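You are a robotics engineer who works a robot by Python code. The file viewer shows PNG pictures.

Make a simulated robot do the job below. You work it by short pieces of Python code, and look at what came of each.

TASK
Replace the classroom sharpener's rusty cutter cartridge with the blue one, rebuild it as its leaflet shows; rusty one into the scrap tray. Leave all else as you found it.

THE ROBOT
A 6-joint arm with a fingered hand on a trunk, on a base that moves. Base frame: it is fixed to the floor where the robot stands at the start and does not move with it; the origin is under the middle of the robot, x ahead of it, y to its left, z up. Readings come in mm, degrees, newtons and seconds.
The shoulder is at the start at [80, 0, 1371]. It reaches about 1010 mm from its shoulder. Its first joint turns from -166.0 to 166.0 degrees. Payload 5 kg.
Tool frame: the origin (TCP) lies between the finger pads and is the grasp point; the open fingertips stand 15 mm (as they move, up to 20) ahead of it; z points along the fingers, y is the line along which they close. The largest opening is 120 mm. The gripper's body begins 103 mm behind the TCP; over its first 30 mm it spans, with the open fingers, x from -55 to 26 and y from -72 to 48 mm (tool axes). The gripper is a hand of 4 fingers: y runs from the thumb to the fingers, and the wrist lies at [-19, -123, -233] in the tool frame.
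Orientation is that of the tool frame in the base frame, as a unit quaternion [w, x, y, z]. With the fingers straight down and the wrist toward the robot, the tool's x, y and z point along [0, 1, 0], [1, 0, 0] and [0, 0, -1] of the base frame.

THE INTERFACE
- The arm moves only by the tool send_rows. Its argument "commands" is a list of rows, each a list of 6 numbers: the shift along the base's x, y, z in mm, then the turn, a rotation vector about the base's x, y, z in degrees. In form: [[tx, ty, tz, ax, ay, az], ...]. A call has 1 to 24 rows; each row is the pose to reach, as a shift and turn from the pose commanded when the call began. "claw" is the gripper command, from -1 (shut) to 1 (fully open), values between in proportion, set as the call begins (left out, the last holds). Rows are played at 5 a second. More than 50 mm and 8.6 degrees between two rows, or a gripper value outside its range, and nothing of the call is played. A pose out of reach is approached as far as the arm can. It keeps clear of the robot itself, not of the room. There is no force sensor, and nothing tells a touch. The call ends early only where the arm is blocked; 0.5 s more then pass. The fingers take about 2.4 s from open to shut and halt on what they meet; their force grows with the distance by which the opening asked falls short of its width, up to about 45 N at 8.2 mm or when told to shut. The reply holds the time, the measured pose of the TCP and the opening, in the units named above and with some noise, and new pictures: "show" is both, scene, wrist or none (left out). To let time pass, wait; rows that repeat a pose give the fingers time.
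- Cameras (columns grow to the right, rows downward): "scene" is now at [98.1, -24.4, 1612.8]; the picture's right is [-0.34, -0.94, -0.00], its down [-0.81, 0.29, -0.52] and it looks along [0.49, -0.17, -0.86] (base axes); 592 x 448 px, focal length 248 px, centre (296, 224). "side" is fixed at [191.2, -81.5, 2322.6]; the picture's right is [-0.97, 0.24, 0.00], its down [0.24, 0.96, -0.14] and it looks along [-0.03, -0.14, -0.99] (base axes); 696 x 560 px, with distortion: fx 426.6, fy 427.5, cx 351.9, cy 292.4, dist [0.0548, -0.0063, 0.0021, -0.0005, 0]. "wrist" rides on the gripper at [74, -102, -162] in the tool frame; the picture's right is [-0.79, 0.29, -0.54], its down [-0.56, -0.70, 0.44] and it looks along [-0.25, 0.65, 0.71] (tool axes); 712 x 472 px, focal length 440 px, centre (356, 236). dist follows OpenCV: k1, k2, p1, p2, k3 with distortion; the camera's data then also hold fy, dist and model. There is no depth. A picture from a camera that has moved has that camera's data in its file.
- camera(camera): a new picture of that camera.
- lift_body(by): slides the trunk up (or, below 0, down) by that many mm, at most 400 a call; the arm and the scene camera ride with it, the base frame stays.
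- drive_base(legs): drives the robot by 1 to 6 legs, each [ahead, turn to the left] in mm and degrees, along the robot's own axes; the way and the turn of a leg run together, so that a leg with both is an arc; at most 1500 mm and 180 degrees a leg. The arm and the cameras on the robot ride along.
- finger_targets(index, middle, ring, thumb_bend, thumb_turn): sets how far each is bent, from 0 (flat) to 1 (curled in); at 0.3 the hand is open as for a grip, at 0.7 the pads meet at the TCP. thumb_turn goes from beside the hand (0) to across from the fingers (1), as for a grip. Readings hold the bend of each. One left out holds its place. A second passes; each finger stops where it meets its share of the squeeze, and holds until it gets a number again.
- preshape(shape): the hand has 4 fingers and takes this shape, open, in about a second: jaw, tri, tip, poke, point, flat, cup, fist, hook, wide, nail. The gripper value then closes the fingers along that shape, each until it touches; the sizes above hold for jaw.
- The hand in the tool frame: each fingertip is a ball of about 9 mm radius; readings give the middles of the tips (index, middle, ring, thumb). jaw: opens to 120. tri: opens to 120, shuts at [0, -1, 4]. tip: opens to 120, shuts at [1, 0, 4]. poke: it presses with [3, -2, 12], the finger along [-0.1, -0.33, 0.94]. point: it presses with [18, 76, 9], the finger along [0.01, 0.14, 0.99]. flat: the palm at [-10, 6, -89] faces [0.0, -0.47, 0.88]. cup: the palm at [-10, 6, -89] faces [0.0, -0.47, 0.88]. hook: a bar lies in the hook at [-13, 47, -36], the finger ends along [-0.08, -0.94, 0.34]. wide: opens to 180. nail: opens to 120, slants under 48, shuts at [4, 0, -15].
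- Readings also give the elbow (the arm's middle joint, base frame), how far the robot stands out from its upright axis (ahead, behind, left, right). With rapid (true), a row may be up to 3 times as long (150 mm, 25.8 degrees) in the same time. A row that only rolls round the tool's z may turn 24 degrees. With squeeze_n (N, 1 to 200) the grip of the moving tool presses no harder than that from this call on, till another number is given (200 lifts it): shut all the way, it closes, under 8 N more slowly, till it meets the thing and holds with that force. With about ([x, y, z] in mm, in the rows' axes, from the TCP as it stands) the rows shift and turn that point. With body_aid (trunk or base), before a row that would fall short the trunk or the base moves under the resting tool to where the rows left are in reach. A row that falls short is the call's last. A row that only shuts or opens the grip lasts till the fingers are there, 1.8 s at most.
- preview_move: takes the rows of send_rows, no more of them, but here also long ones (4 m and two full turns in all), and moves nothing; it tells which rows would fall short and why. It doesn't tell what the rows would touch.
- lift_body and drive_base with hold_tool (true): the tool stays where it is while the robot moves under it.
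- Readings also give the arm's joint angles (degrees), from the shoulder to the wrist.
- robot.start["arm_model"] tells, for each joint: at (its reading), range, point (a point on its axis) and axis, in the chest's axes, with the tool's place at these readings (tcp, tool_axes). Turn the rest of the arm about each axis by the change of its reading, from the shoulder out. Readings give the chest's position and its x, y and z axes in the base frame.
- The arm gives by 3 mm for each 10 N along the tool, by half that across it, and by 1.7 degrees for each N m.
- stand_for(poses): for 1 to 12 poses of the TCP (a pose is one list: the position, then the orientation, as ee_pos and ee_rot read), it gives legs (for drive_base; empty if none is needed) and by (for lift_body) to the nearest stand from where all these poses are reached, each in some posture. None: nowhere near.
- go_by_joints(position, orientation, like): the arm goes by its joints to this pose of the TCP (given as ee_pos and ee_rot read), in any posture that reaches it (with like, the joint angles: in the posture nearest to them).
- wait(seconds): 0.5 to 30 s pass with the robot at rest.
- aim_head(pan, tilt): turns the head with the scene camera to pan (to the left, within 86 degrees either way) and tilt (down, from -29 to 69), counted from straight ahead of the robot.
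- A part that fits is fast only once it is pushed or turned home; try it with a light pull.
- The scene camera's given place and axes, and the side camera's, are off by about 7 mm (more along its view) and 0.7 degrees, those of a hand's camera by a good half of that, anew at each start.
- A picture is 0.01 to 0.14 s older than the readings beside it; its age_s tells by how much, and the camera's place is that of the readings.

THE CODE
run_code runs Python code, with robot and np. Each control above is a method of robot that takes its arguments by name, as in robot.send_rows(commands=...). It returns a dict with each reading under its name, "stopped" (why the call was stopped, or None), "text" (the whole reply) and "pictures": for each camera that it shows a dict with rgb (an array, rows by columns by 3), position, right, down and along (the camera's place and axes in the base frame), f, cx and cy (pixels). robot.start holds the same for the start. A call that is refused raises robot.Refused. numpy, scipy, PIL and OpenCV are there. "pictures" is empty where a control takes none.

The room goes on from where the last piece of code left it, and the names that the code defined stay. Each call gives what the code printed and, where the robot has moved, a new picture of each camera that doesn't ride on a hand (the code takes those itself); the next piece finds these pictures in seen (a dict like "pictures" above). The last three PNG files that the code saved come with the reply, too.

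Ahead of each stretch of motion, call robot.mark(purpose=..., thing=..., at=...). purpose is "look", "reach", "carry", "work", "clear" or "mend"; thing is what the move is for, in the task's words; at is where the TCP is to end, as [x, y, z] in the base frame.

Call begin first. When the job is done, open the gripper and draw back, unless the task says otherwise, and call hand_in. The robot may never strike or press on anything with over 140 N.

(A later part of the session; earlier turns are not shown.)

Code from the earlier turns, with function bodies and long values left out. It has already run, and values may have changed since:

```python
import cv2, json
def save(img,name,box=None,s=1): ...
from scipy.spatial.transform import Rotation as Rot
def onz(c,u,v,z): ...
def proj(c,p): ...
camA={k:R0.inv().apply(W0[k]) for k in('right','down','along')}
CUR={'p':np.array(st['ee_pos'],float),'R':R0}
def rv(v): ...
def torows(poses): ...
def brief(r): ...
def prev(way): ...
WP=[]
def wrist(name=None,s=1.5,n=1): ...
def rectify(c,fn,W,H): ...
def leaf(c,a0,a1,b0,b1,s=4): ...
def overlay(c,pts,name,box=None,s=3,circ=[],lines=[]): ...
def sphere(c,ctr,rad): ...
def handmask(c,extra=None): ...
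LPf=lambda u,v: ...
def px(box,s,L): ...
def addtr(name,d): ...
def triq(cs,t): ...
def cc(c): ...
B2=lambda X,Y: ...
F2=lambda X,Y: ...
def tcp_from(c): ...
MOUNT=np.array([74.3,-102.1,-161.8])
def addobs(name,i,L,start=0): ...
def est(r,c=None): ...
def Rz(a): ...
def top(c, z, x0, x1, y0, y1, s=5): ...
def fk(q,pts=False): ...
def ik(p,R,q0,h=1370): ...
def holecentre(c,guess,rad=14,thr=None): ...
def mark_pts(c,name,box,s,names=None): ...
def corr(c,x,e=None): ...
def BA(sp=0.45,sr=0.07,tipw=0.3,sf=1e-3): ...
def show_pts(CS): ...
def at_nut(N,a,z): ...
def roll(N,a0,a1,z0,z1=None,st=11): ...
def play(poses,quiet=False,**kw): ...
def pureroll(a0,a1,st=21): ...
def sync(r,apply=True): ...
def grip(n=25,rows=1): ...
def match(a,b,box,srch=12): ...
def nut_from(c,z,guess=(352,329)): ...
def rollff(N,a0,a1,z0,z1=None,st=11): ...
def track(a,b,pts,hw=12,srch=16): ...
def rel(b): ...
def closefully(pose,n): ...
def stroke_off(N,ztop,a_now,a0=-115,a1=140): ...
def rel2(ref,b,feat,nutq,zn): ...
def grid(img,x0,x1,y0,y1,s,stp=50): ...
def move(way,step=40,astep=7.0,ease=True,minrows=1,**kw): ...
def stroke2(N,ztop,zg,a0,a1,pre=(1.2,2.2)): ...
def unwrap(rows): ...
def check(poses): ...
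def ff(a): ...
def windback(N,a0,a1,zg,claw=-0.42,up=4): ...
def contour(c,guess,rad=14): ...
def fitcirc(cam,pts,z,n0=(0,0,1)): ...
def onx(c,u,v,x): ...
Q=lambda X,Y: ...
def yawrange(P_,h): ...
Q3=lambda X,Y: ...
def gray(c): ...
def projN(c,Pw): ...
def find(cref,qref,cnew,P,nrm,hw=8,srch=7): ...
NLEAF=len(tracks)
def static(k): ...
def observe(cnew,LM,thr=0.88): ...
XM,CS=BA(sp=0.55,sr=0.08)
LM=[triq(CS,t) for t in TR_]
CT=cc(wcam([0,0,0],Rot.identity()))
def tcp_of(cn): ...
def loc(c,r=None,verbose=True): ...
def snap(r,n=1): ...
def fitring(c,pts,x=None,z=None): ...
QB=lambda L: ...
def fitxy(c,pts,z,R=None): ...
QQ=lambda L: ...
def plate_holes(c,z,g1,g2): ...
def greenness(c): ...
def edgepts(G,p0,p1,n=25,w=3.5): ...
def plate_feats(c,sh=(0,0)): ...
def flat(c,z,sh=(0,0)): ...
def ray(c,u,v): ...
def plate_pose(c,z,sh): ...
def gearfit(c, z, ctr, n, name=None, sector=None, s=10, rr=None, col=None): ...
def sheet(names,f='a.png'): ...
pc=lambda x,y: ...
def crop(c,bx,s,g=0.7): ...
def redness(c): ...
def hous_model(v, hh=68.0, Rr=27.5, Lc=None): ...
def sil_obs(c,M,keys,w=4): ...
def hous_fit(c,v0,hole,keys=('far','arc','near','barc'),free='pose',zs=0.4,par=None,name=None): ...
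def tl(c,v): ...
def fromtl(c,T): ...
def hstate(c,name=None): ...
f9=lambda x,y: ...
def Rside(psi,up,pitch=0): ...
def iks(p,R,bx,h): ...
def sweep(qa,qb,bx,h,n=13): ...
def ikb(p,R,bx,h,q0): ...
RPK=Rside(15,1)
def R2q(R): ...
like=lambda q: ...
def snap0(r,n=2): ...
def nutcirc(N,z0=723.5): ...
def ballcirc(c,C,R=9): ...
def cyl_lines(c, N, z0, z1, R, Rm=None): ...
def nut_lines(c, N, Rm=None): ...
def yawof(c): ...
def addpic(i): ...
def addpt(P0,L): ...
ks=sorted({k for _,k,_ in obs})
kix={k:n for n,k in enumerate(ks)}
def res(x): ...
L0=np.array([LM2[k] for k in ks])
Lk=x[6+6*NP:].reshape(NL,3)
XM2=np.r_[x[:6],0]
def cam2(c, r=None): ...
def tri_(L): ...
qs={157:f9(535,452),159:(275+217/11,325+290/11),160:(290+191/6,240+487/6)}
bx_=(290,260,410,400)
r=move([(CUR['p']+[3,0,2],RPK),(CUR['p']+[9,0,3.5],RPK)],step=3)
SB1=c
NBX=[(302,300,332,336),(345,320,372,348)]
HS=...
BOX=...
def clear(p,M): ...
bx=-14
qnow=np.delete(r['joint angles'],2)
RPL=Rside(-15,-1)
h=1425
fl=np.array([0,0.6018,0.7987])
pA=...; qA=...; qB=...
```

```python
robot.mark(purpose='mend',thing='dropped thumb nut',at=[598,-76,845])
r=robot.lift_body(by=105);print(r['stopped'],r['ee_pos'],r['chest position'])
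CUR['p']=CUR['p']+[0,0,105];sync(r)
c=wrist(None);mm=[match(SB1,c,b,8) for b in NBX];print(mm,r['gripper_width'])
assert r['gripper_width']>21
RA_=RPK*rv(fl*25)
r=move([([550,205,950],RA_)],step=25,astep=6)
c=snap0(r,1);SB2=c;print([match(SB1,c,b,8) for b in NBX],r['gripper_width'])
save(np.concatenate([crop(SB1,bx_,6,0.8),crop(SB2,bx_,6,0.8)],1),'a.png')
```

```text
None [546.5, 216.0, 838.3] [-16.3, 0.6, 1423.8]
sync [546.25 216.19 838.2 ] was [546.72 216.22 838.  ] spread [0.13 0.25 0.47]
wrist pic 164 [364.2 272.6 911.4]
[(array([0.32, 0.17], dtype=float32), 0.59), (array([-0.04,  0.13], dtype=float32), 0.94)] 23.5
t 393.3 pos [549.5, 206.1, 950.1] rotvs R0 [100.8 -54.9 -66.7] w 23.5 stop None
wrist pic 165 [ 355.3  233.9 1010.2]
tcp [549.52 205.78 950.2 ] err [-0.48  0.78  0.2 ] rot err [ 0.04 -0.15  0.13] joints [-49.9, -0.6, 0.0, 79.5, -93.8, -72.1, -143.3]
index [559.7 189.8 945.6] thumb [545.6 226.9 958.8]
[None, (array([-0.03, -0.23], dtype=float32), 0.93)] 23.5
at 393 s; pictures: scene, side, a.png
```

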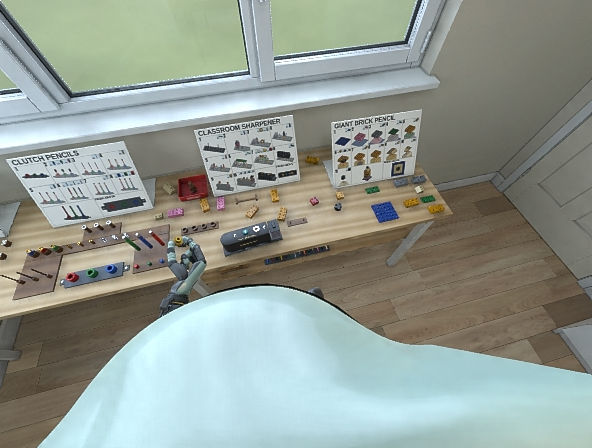

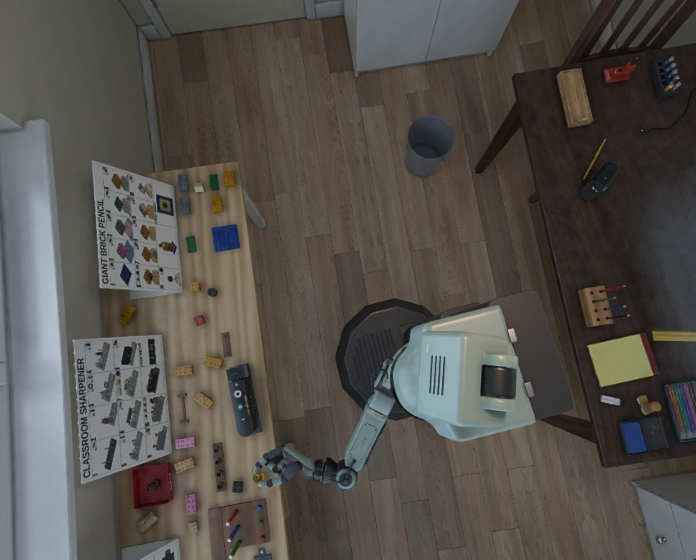

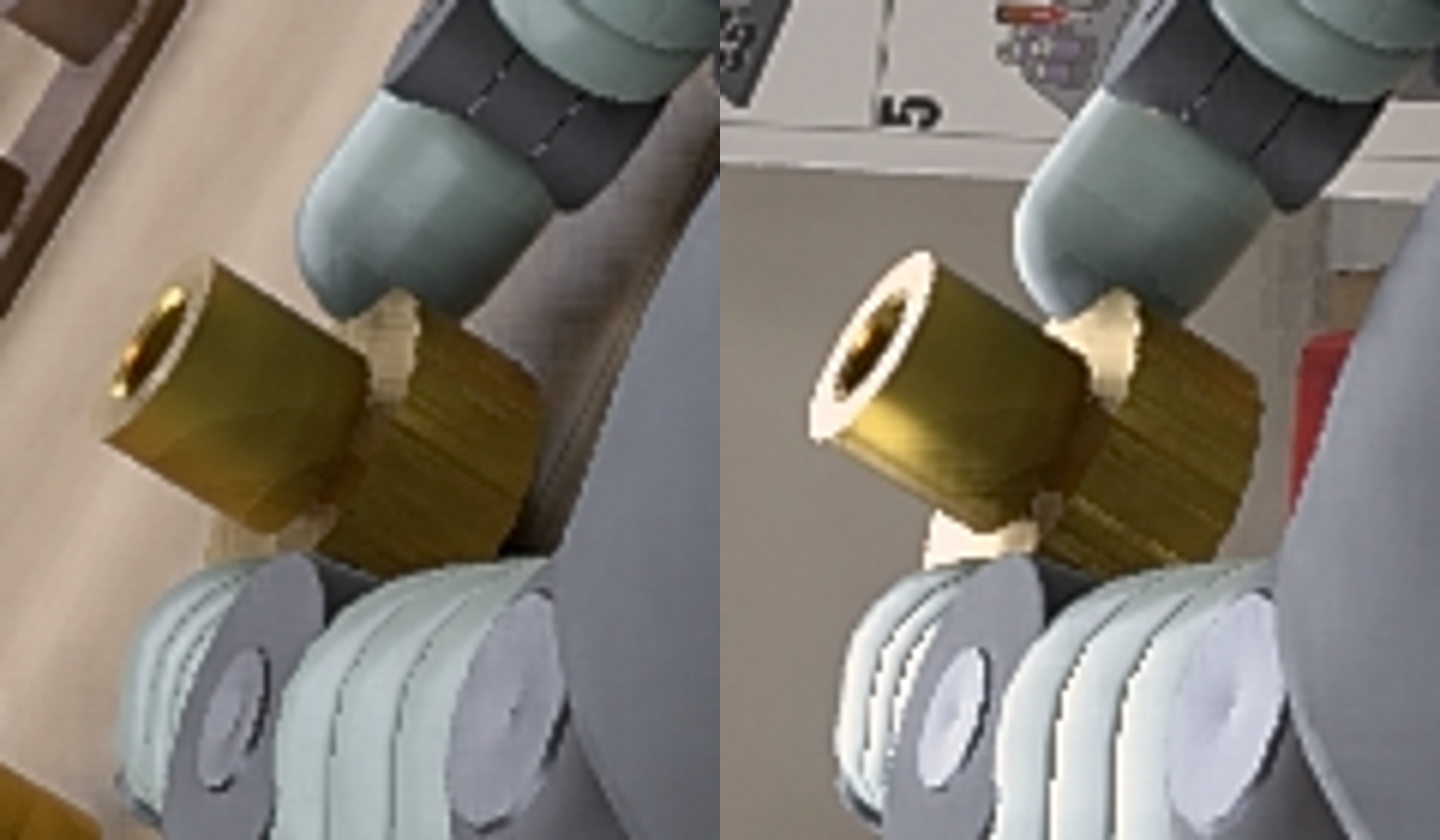

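```python
pB=[585,-76,992];qA=np.delete(r['joint angles'],2);qB=ikb(pB,RPL,bx-2,1424,[26,-10,108,-97,48,10]);print(qB.round())
cl=[clear(*(lambda pm:(pm[0]+[bx,0,1424],pm[1]))(fk(qA+(qB-qA)*t)))[0] for t in np.linspace(0,1,15)];print(cl)
assert min(cl)>35
r=robot.go_by_joints(position=pB,orientation=R2q(RPL),like=like(qB));print(r['stopped'],r['time_s'],r['ee_pos'],r['gripper_width'],r['joint angles'])
CUR['p']=np.array(pB,float);CUR['R']=RPL;sync(r)
c=snap0(r,2);SB3=c;print([match(SB1,c,b,8) for b in NBX],r['gripper_width'])
save(np.concatenate([crop(SB1,bx_,6,0.8),crop(SB3,bx_,6,0.8)],1),'a.png');save(c['rgb'],'b.png',None,1.5)
```

```text
[ 27. -12. 108. -95.  49.   7.]
[108, 80, 60, 51, 52, 57, 59, 59, 63, 71, 81, 95, 113, 136, 149]
Traceback (most recent call last):
  File "code161", line 4, in <module>
    r=robot.go_by_joints(position=pB,orientation=R2q(RPL),like=like(qB));print(r['stopped'],r['time_s'],r['ee_pos'],r['gripper_width'],r['joint angles'])
Refused: it found no way there; nothing moved
at 393 s; pictures: scene, side
```

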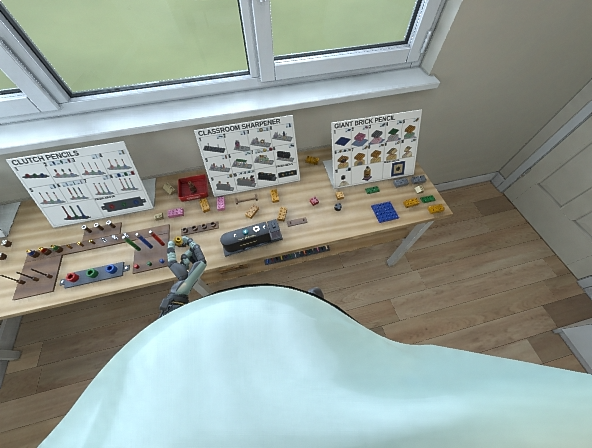

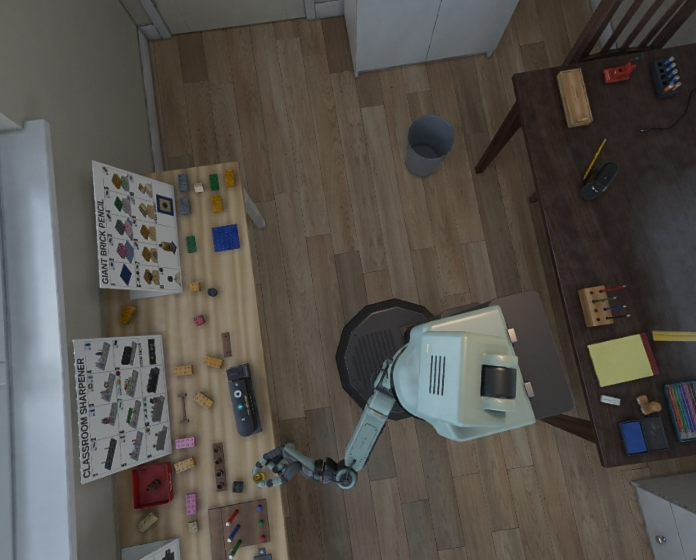

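```python
def jpath(qa,qb,n,h=1424):
    out=[]
    pa,Ma=fk(qa);dp=CUR['p']-(pa+[bx,0,h]);dR=CUR['R']*Rot.from_matrix(Ma).inv()
    for t in np.linspace(0,1,n+1)[1:]:
        p,M=fk(qa+(qb-qa)*t);out.append((p+[bx,0,h]+dp*(1-t),rv(np.degrees(dR.as_rotvec())*(1-t))*Rot.from_matrix(M)))
    return out
rows=jpath(qA,qB,22)
print(robot.preview_move(commands=unwrap(torows(rows)))['text'][:700])
for pp,psi in(([585,-76,992],-15),([610,-76,960],-15),([600,-76,940],-5),([598,-76,826],-15)):
    R_=Rside(psi,-1);print(pp,psi,ikb(pp,R_,bx-2,1424,qB).round(),robot.preview_move(commands=torows([(np.array(pp,float),R_)]))['text'][:420]);print(robot.stand_for(poses=[list(map(float,pp))+R2q(R_)])['text'][:200])
```

```text
every row is in reach
fingertips at the last pose, as now bent (base frame): [[594.0, -59.0, 991.0], [517.0, -62.0, 1003.0], [507.0, -61.0, 1025.0], [581.0, -99.0, 992.0]]
[585, -76, 992] -15 [ 27. -12. 108. -95.  49.   7.] would fall short: row 1 (row 1: the arm would meet the robot's body; short by 151.0 mm and 82.0 degrees; another posture of the arm reaches the last pose; with body_aid the robot looks for a place from which the rows are in reach)
fingertips at the last pose, as now bent (base frame): [[595.0, -59.0, 991.0], [517.0, -62.0, 1003.0], [508.0, -61.0, 1025.0], [582.0, -99.0, 992.0]]
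legs: []
by: 0.0
[610, -76, 960] -15 [ 25.  -9.  99. -90.  47.   1.] would fall short: row 1 (row 1: joint 6 at its end (1 is at the shoulder); short by 76.0 mm and 41.0 degrees; another posture of the arm reaches the last pose; with body_aid the robot looks for a place from which the rows are in reach)
fingertips at the last pose, as now bent (base frame): [[620.0, -59.0, 959.0], [542.0, -62.0, 971.0], [533.0, -61.0, 993.0], [607.0, -99.0, 960.0]]
legs: []
by: 0.0
[600, -76, 940] -5 [ 32.  -5.  92. -89.  64.  -3.] would fall short: row 1 (row 1: the arm would meet the robot's body; short by 145.0 mm and 80.0 degrees; another posture of the arm reaches the last pose; with body_aid the robot looks for a place from which the rows are in reach)
fingertips at the last pose, as now bent (base frame): [[607.0, -57.0, 939.0], [531.0, -74.0, 951.0], [522.0, -75.0, 973.0], [601.0, -99.0, 940.0]]
legs: []
by: 0.0
[598, -76, 826] -15 [ 26.  -4.  71. -71.  52. -30.] would fall short: row 1 (row 1: joint 6 at its end (1 is at the shoulder); short by 110.0 mm and 56.0 degrees; another posture of the arm reaches the last pose; with body_aid the robot looks for a place from which the rows are in reach)
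fingertips at the last pose, as now bent (base frame): [[608.0, -59.0, 825.0], [530.0, -62.0, 837.0], [521.0, -61.0, 859.0], [595.0, -99.0, 826.0]]
legs: []
by: -100.0
at 393 s; pictures: scene, side
```

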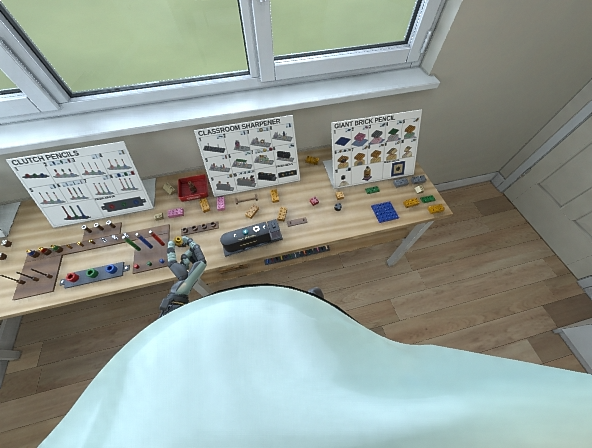

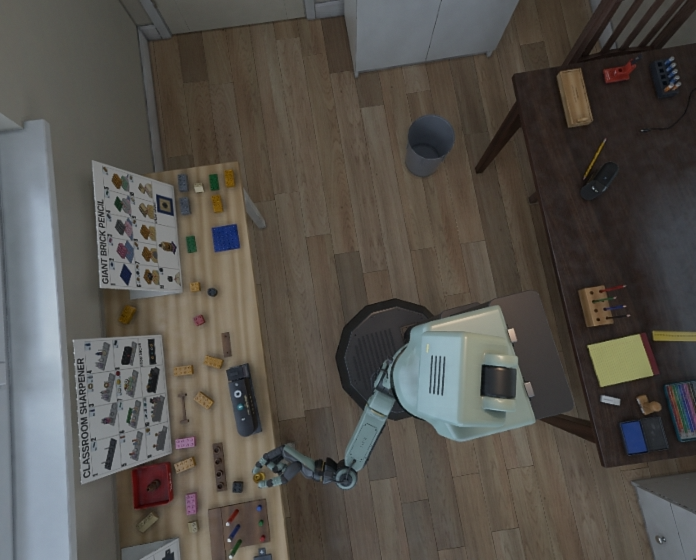

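```python
def jpath2(qa,qb,n,h=1424):
    out=[];w=np.ones(n);w[0]=w[-1]=0.5
    pa,Ma=fk(qa);dp=CUR['p']-(pa+[bx,0,h]);dR=CUR['R']*Rot.from_matrix(Ma).inv()
    for t in np.cumsum(w)/w.sum():
        p,M=fk(qa+(qb-qa)*t);out.append((p+[bx,0,h]+dp*(1-t),rv(np.degrees(dR.as_rotvec())*(1-t))*Rot.from_matrix(M)))
    return out
rows=jpath2(qA,qB,24)
pr=[(CUR['p'],CUR['R'])]+rows
print([round(np.degrees((b[1]*a[1].inv()).magnitude()),1) for a,b in zip(pr,pr[1:])],max(np.linalg.norm(b[0]-a[0]) for a,b in zip(pr,pr[1:])))
print(np.round(torows(rows)[-1]))
check(rows)
r=play(rows)
c=snap0(r,2);SB3=c;print([match(SB1,c,b,8) for b in NBX],r['gripper_width'])
save(np.concatenate([crop(SB1,bx_,6,0.8),crop(SB3,bx_,6,0.8)],1),'a.png');save(c['rgb'],'b.png',None,1.5)
```

```text
[np.float64(3.7), np.float64(7.5), np.float64(7.5), np.float64(7.5), np.float64(7.4), np.float64(7.4), np.float64(7.4), np.float64(7.3), np.float64(7.3), np.float64(7.2), np.float64(7.1), np.float64(7.1), np.float64(7.0), np.float64(6.9), np.float64(6.8), np.float64(6.7), np.float64(6.7), np.float64(6.6), np.float64(6.5), np.float64(6.5), np.float64(6.4), np.float64(6.3), np.float64(6.3), np.float64(3.1)] 19.608219454361457
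[  35. -281.   42.  156.    0.   13.]
t 398.5 pos [584.2, -75.1, 992.0] rotvs R0 [-75.6 -58.2  58. ] w 23.4 stop None
wrist pic 166 [ 402.  -130.9  917.7]
tcp [584.43 -74.62 992.05] err [-0.07  1.38  0.05] rot err [ 0.15 -0.    0.06] joints [26.8, -12.0, 0.0, 107.2, -94.5, 49.2, 6.9]
index [594.2 -57.8 991.6] thumb [582.4 -96.  991.7]
[(array([-0.17, -1.4 ], dtype=float32), 0.75), None] 23.4
at 398 s; pictures: scene, side, a.png, b.png
```

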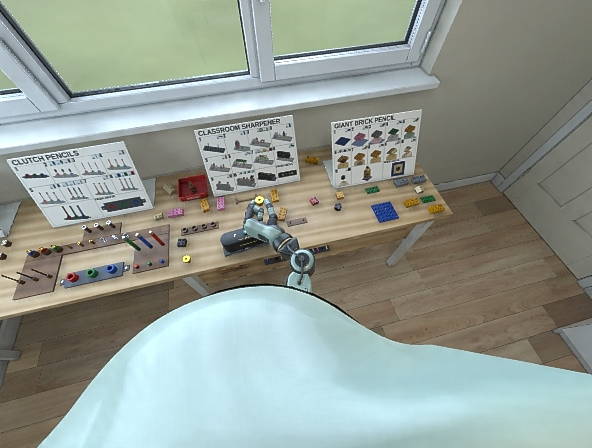

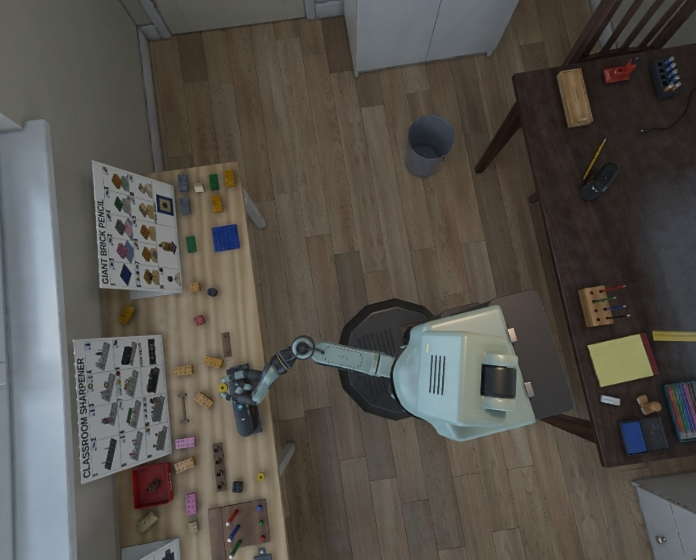

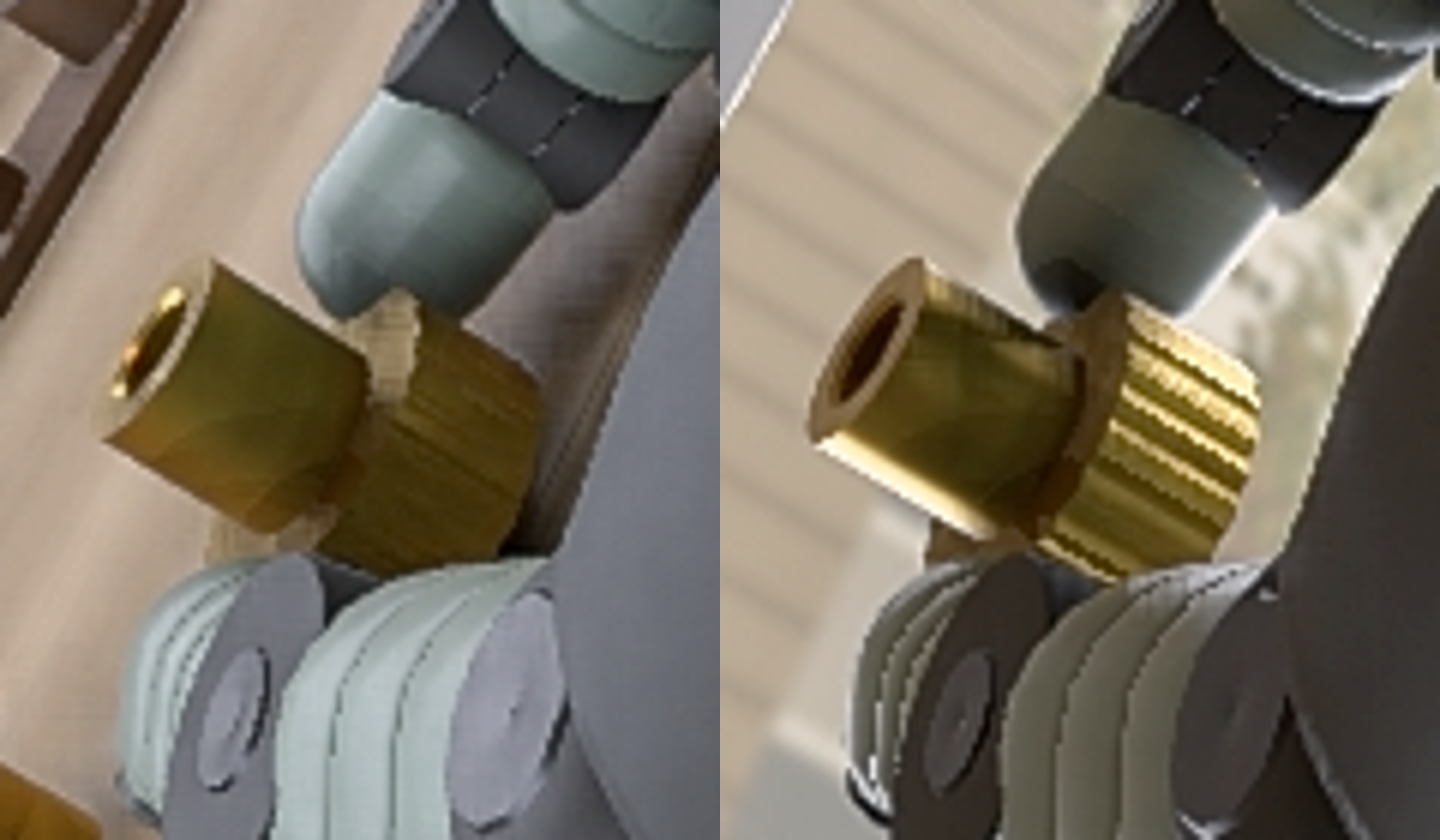

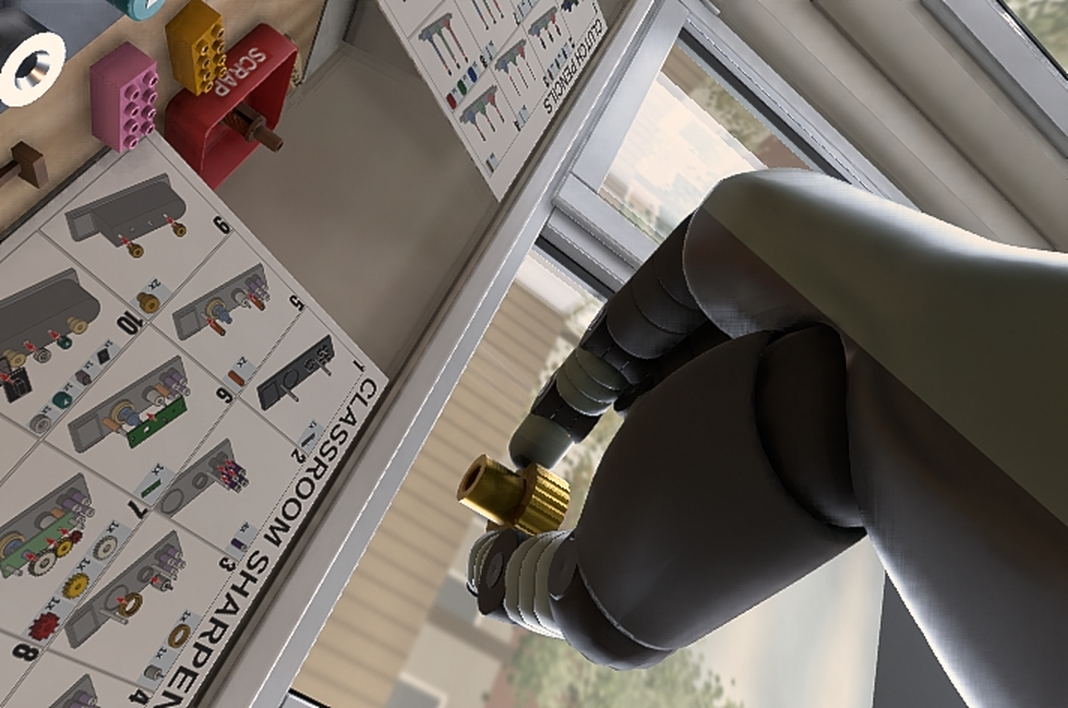

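```python
XM_old=XM.copy();LM_old=list(LM);CT_old=CT
print(type(camA),camA.keys())
# switch to the newly fitted mount
XM=XM2.copy();sh_=np.median((Lk-L0)[[kix[k] for k in ks if NLEAF<=k<147]],0)
LM=[Lk[kix[k]].copy() if k in kix else LM_old[k]+sh_ for k in range(147)]
ct=dict(CT_old);ct.update(position=MOUNT.copy(),right=np.array(camA['right']),down=np.array(camA['down']),along=np.array(camA['along']),f=WP[-1]['f'])
chk=corr(ct,XM_old);print(chk['position'],CT_old['position'],chk['along'],CT_old['along'])
CT=corr(ct,XM)
robot.mark(purpose='carry',thing='thumb nut',at=[597.5,-75.5,840])
r=move([([597,-75.5,935],RPL)],step=25)
c=snap(r,n=3);SC1=c
r=move([([597,-75.5,850],RPL)],step=22)
c=snap(r,n=3);SC2=c;print(r['joint angles'],r['gripper_width'])
ST=np.array([601.4,-74.5,813.])
overlay(SC1,[ST,(601.7,44.6,813)],'a.png',None,1.5);overlay(SC2,[ST,(601.7,44.6,813)],'b.png',None,1.5)
```

```text
<class 'dict'> dict_keys(['right', 'down', 'along'])
[  72.6679047  -101.53143544 -162.96278435] [  72.6679047  -101.53143544 -162.96278435] [-0.25136886  0.65681541  0.71091998] [-0.25136886  0.65681541  0.71091998]
t 399.5 pos [597.1, -77.3, 935.5] rotvs R0 [-76.1 -58.4  57.8] w 22.6 stop None
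wrist pic 167 [ 415.1 -132.7  861.3]
loc n 62 tcp [597.39 -75.71 935.81] err [ 0.39 -0.21  0.81] rot err [ 0.03 -0.32  0.14]
t 400.7 pos [599.2, -74.9, 851.7] rotvs R0 [-75.7 -58.4  58.1] w 21.6 stop None
wrist pic 168 [ 416.9 -131.1  776.8]
loc n 14 tcp [599.33 -74.06 851.15] err [2.33 1.44 1.15] rot err [ 0.18 -0.03  0.23]
[25.6, -5.6, 0.0, 76.7, -73.4, 50.5, -24.9] 21.6
at 401 s; pictures: scene, side, a.png, b.png
```

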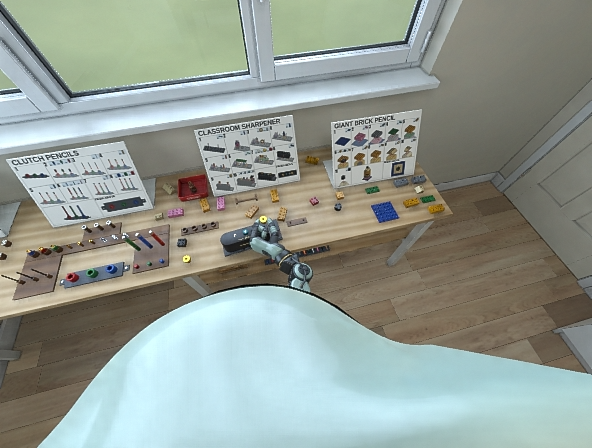

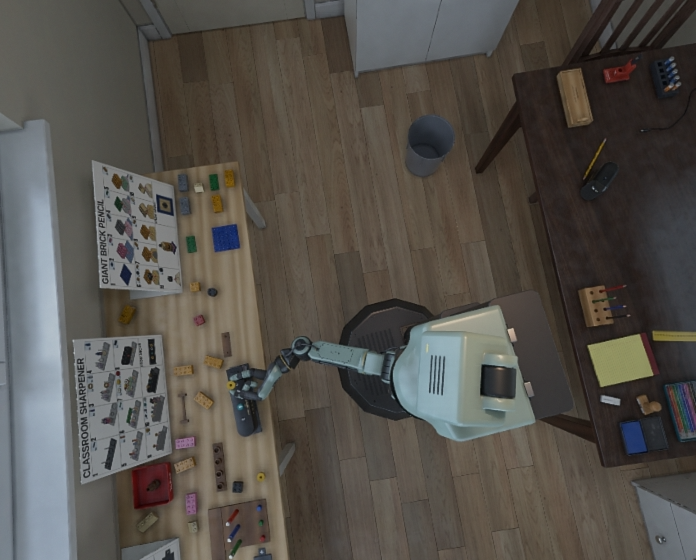

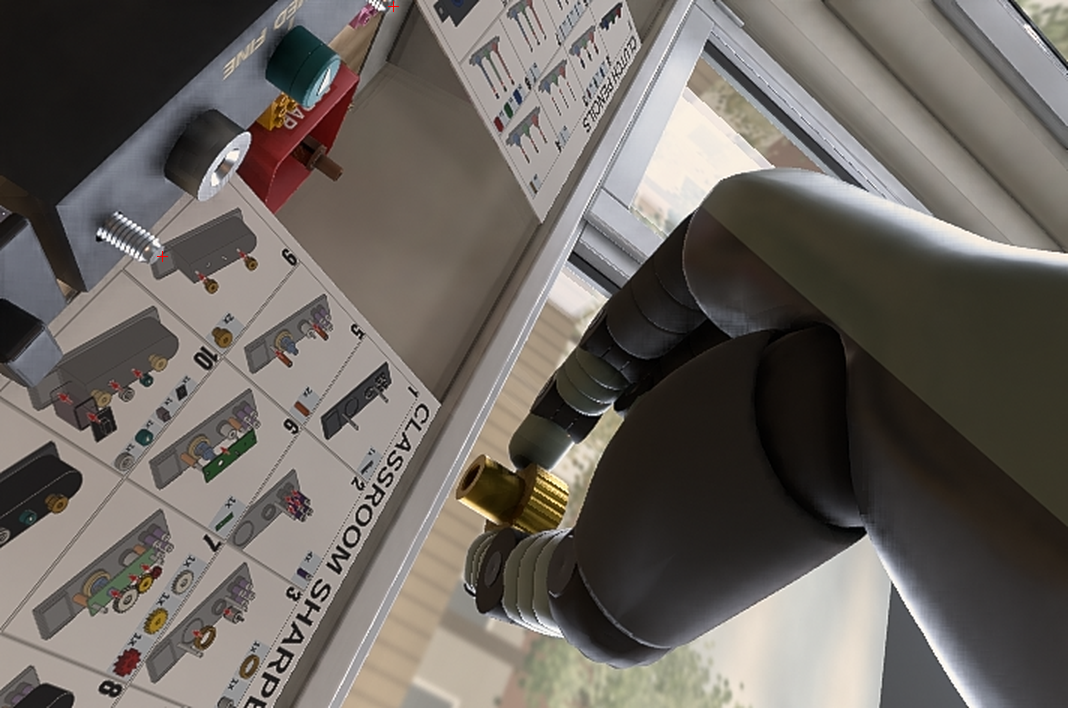

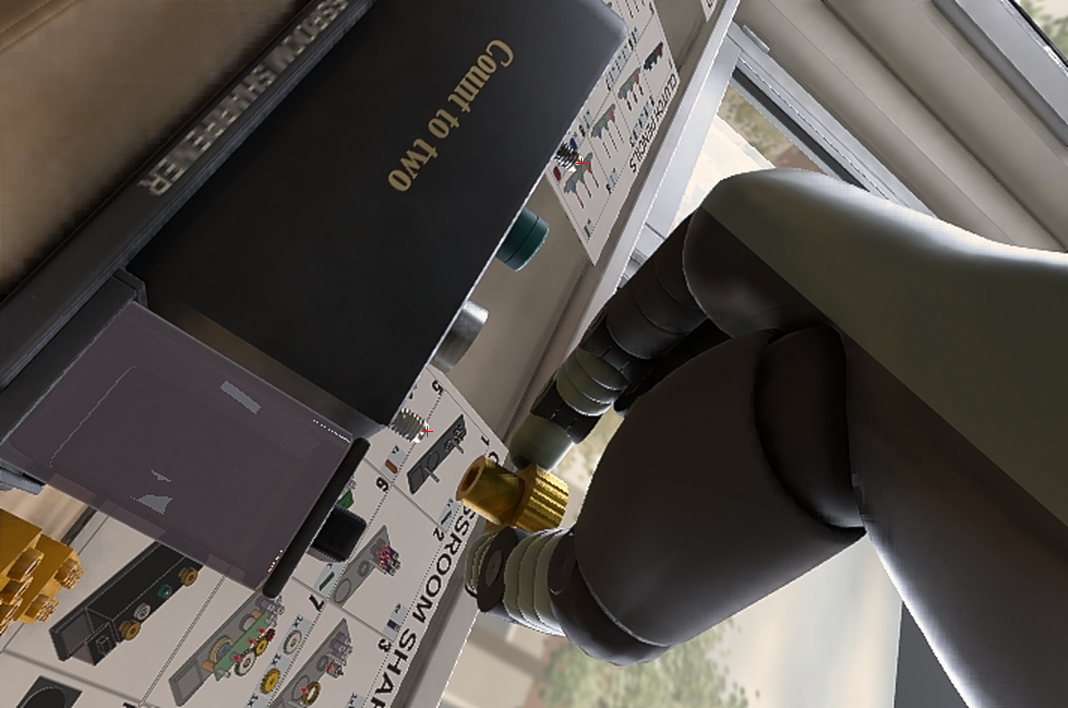

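```python
print(r['fingertips'],r['bend'])
save(np.concatenate([crop(SB3,bx_,4,0.7),crop(SC1,bx_,4,0.7),crop(SC2,bx_,4,0.7)],1),'a.png')
overlay(SC1,[ST],'b.png',(55,130,125,190),14,lines=cyl_lines(SC1,ST-[0,0,11],0,11,4))
overlay(SC2,[ST],'c.png',(250,255,390,365),8,lines=cyl_lines(SC2,ST-[0,0,11],0,11,4))
```

```text
[[0.5, 18.8, 5.1], [-11.1, -2.9, -69.4], [-33.0, -5.2, -78.0], [-0.3, -23.0, 4.0]] [0.63, 1.0, 1.0, 0.62, 1.0]
at 401 s; pictures: a.png, b.png, c.png
```

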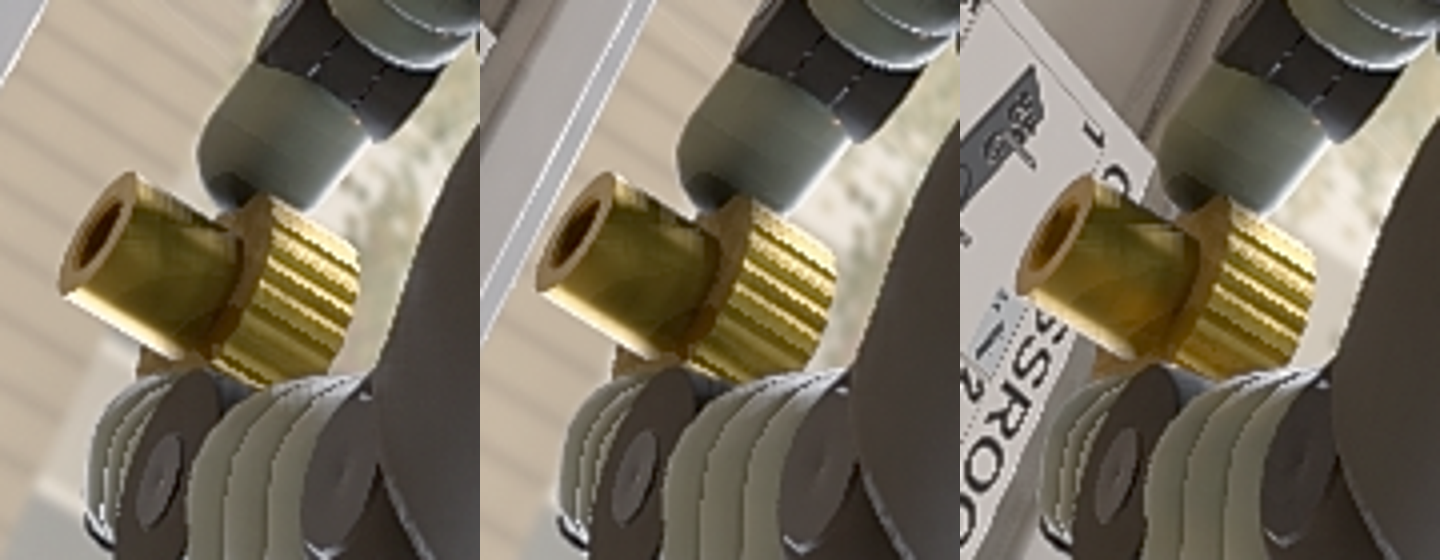

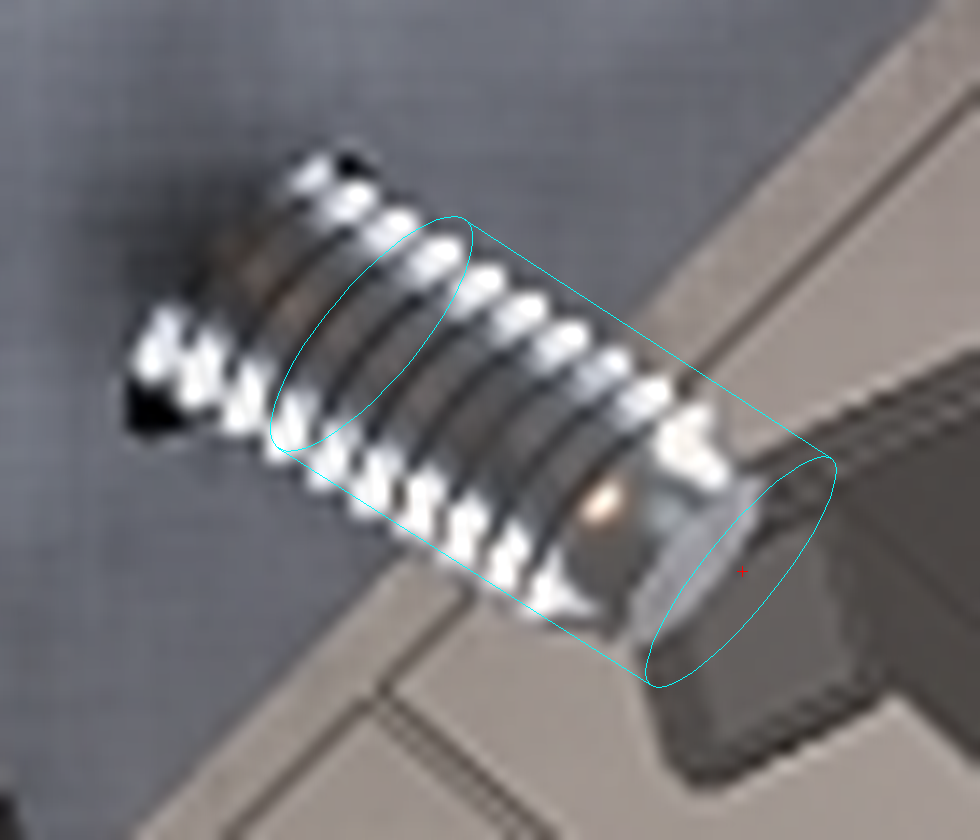

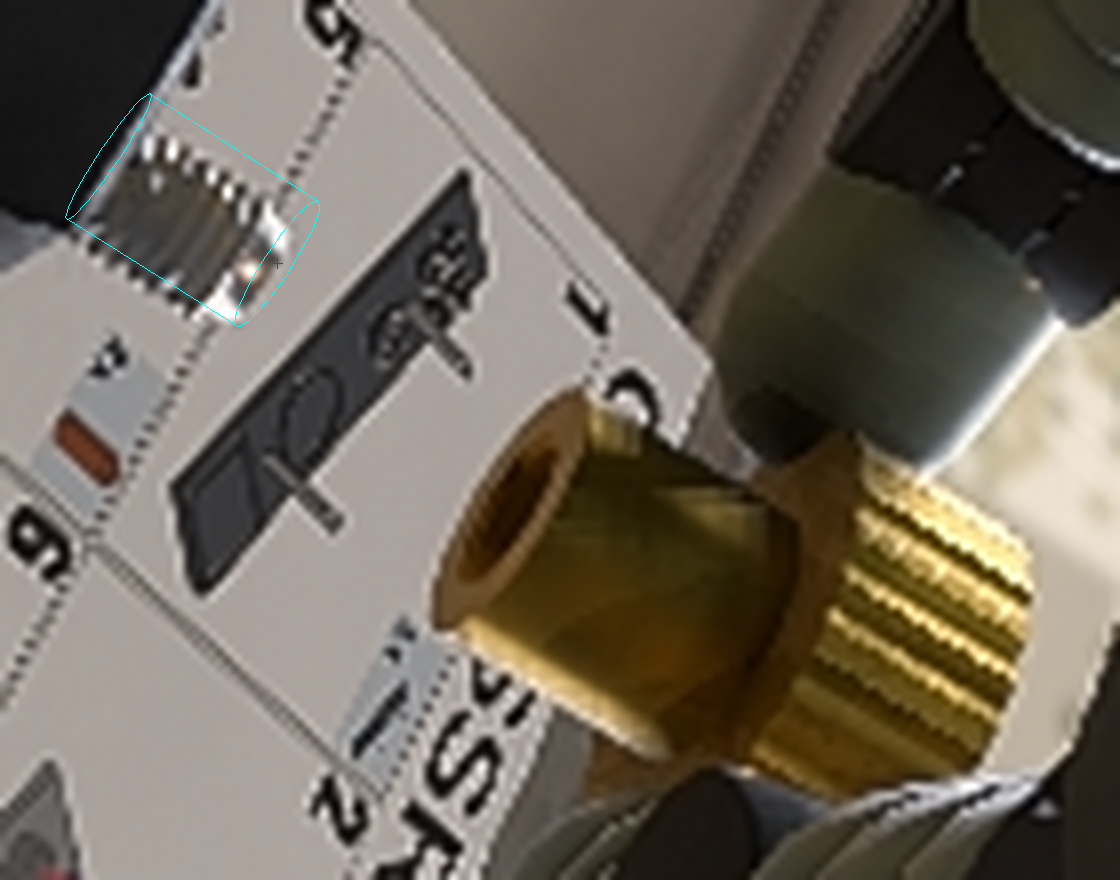

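```python
LL=[(SC1,(55+695/14,130+560/14)),(SC2,(250+262/8,255+272/8))]
print(tri_(LL))
s159=loc(WP[159],None,False);LL2=LL+[(s159,(270+596/6,119/6))];print(tri_(LL2))
# top views of the right stud
cand=[]
for i in range(55,152):
    cq=cc(WP[i]);q=proj(cq,ST)
    if 20<q[0]<690 and 20<q[1]<450 and (ST-cq['position'])@cq['along']>50: cand.append((i,q))
ims=[]
for i,q in cand:
    u,v=int(q[0]),int(q[1]);im=crop(WP[i],(u-14,v-14,u+14,v+14),4,1).copy()
    if im[40:72,40:72].max()>200 : cv2.putText(im,str(i),(2,12),0,0.45,(255,0,0),1);ims.append(im)
print(len(cand),len(ims))
ims+=[np.zeros_like(ims[0])]*(-len(ims)%8)
save(np.concatenate([np.concatenate(ims[i:i+8],1) for i in range(0,len(ims),8)],0),'a.png',None,1.5)
# nut in the tool frame
Pn,_=tri_([(loc(WP[i],None,False),q) for i,q in qs.items()]);print('nut at pick',Pn)
for i in(160,161,162):
    cq=loc(WP[i],None,False);print(i,cq['tcp'].round(2),cq['R'].inv().apply(Pn-cq['tcp']).round(2))
for zt_ in(3.5,4.5,5.5):
    print(zt_,'SA3',onz(CT,290+150/6,260+360/6,zt_).round(2),'SB0',onz(CT,290+152/6,260+343/6,zt_).round(2),'SC2',onz(CT,250+510/8,255+508/8,zt_).round(2))
```

```text
(array([600.07832408, -75.55621396, 812.24564206]), [[-0.3, 0.4], [0.3, -0.4]])
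(array([602.08795471, -74.9060102 , 812.42661477]), [[1.4, 1.4], [-0.1, -0.7], [0.5, 0.1]])
58 15
nut at pick [542.27279374 220.76423727 747.4170961 ]
160 [539.6  217.02 731.99] [15.41 -2.94  3.6 ]
161 [538.12 215.53 729.26] [18.12 -4.03  5.44]
162 [538.16 215.45 729.1 ] [18.29 -4.13  5.41]
3.5 SA3 [18.93 -4.65  3.5 ] SB0 [19.31 -3.35  3.5 ] SC2 [19.75 -4.35  3.5 ]
4.5 SA3 [18.6  -4.07  4.5 ] SB0 [18.97 -2.76  4.5 ] SC2 [19.42 -3.77  4.5 ]
5.5 SA3 [18.26 -3.49  5.5 ] SB0 [18.64 -2.17  5.5 ] SC2 [19.08 -3.18  5.5 ]
at 401 s; pictures: a.png
```

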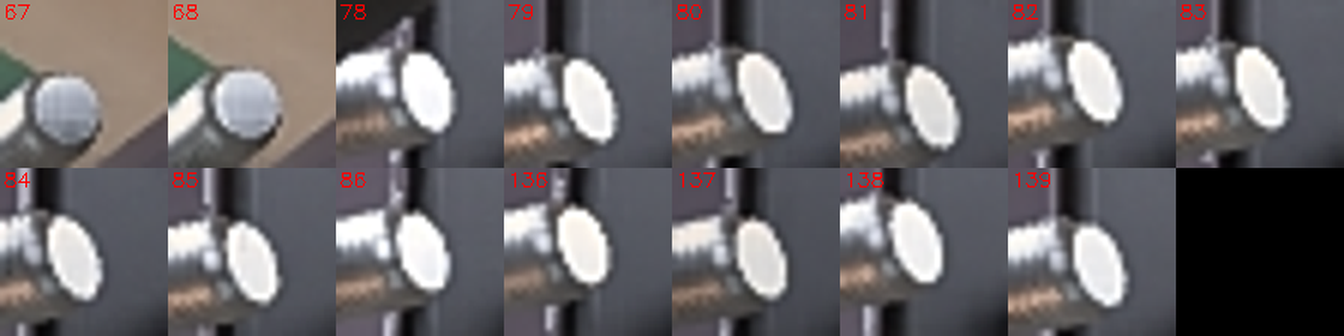

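```python
cd=dict(cand)
man={67:(67,107),68:(247-168,104),136:(584-504,246-168),137:(762-672,259-168),138:(917-840,241-168),139:(1100-1008,266-168),84:(75,258-168),86:(424-336,250-168)}
LT=[]
for i,(x_,y_) in man.items():
    q=cd[i];LT.append((loc(WP[i],None,False),(int(q[0])-14+x_/6,int(q[1])-14+y_/6)))
print(tri_(LT));P,e=tri_(LT+LL2);print(P,e)
print('old pics only at z',[onz(cq,*q,P[2])[:2].round(1).tolist() for cq,q in LT])
ST=P
for cq,q in LL:
    o,d=ray(cq,*q);print('closest on ray',(o+d*((P-o)@d)).round(2))
MT=onz(CT,250+510/8,255+508/8,4.9);print('mouth now',SC2['tcp']+SC2['R'].apply(MT),MT)
```

```text
(array([601.18711229, -74.51284362, 813.38122404]), [[0.5, 0.1], [-0.2, -0.6], [0.5, 0.7], [-0.7, -0.6], [1.0, 0.9], [-0.3, -0.8], [-0.0, 0.0], [-0.7, 0.2]])
[601.63912101 -75.0191218  812.66623774] [[1.1, 0.3], [0.4, -0.3], [0.1, 0.6], [-1.1, -0.8], [0.5, 0.7], [-0.8, -1.0], [-0.5, -0.1], [-1.0, 0.0], [1.7, 1.5], [0.5, -0.4], [0.6, -0.5]]
old pics only at z [[601.5, -74.4], [601.4, -74.9], [601.9, -74.9], [601.6, -75.8], [601.8, -74.7], [601.4, -75.6], [601.8, -75.4], [602.0, -75.7]]
closest on ray [601.42 -74.94 811.89]
closest on ray [601.73 -75.27 812.56]
mouth now [603.17367201 -78.66195306 831.85698841] [19.28428721 -3.53207019  4.9       ]
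at 401 s; pictures: none, as the robot has not moved
```

```python
r=move([([596.7,-71.2,842],RPL),([596.7,-71.2,833.5],RPL)],step=6)
c=snap(r,n=3);SC3=c;M=c['tcp']+c['R'].apply(MT);print('mouth',M.round(2),'stud',ST.round(2),r['gripper_width'])
bq=(285,285,385,365)
overlay(c,[ST,M],'a.png',bq,11,lines=[[ST-[0,0,10],ST+[0,0,30]]]+cyl_lines(c,M,0,14.4,8)+cyl_lines(c,M,14.4,26.5,13.8))
```

```text
t 401.8 pos [596.3, -70.2, 833.4] rotvs R0 [-75.5 -58.   58. ] w 21.6 stop None
wrist pic 169 [ 415.5 -127.9  758.6]
loc n 4 tcp [597.39 -70.1  833.13] err [ 0.69  1.1  -0.37] rot err [0.23 0.11 0.11]
mouth [601.18 -74.69 813.82] stud [601.64 -75.02 812.67] 21.6
at 402 s; pictures: scene, side, a.png
```

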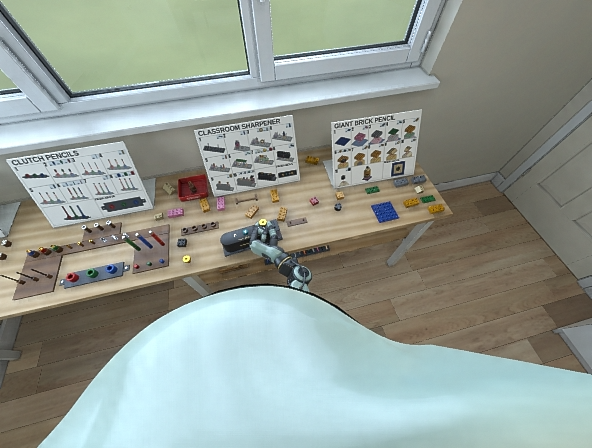

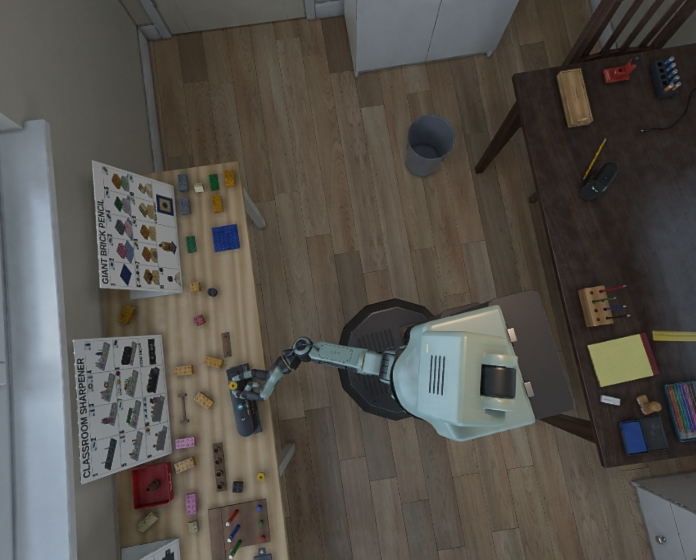

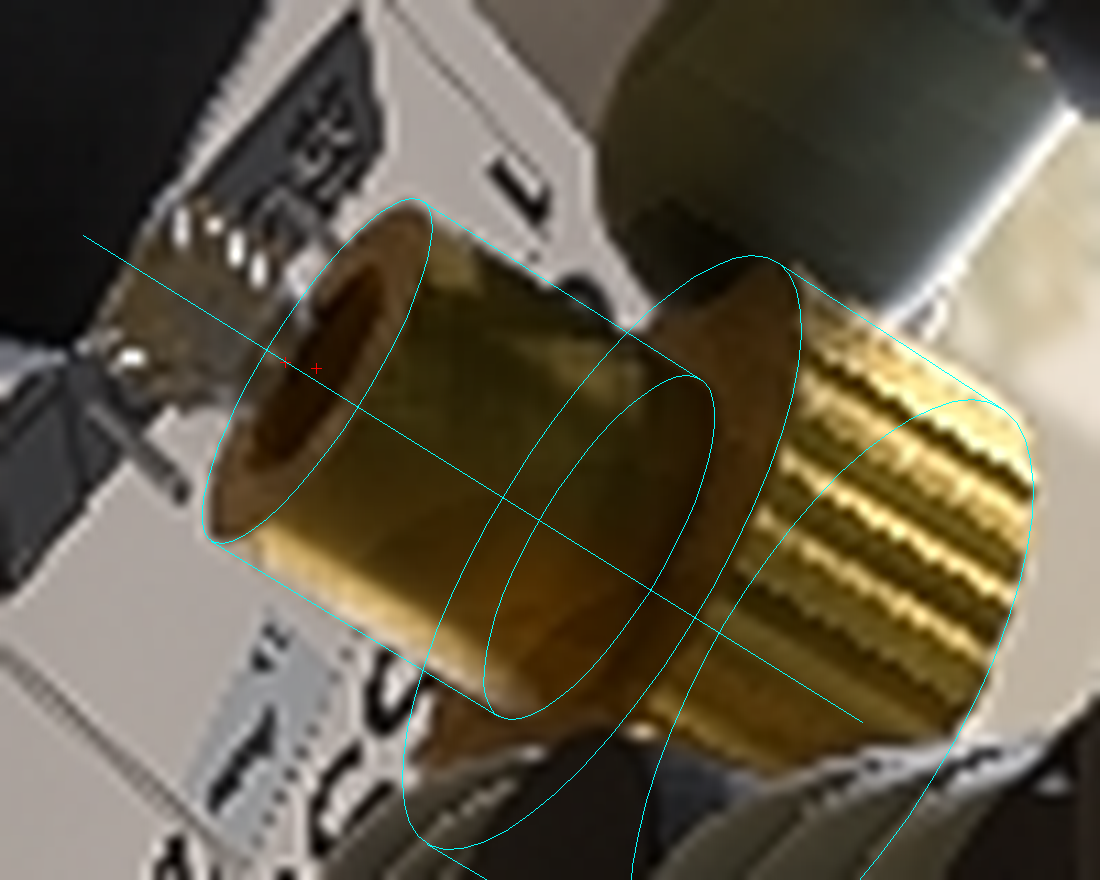

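```python
robot.mark(purpose='work',thing='thumb nut',at=[597,-71,826])
r=move([([596.9,-71.4,828.5],RPL)],step=2)
c=snap(r,n=2);SC4=c;mm=[match(SC3,c,b,8) for b in[(345,315,375,345),(322,308,345,335)]];print(mm)
ims=[crop(SC3,bq,7,0.7),crop(SC4,bq,7,0.7)]
if all(m is not None and np.abs(m[0]).max()<1.5 for m in mm):
    r=move([([596.9,-71.4,825.3],RPL)],step=2)
    c=snap(r,n=2);SC5=c;print([match(SC3,c,b,8) for b in[(345,315,375,345),(322,308,345,335)]]);ims=[ims[1],crop(SC5,bq,7,0.7)]
save(np.concatenate(ims,1),'a.png');print(c['tcp']+c['R'].apply(MT),r['fingertips'])
```

```text
t 402.7 pos [597.0, -71.6, 829.5] rotvs R0 [-75.5 -58.2  58.1] w 21.6 stop None
wrist pic 170 [ 415.5 -126.9  755.5]
loc n 4 tcp [597.66 -70.19 829.57] err [0.76 1.21 1.07] rot err [0.13 0.07 0.21]
[(array([1.92, 1.02], dtype=float32), 0.97), (array([1.27, 0.57], dtype=float32), 0.85)]
[601.47509555 -74.81483145 810.26674381] [[0.5, 18.8, 5.1], [-11.1, -2.9, -69.4], [-33.0, -5.2, -78.0], [-0.7, -23.1, 4.1]]
at 403 s; pictures: scene, side, a.png
```

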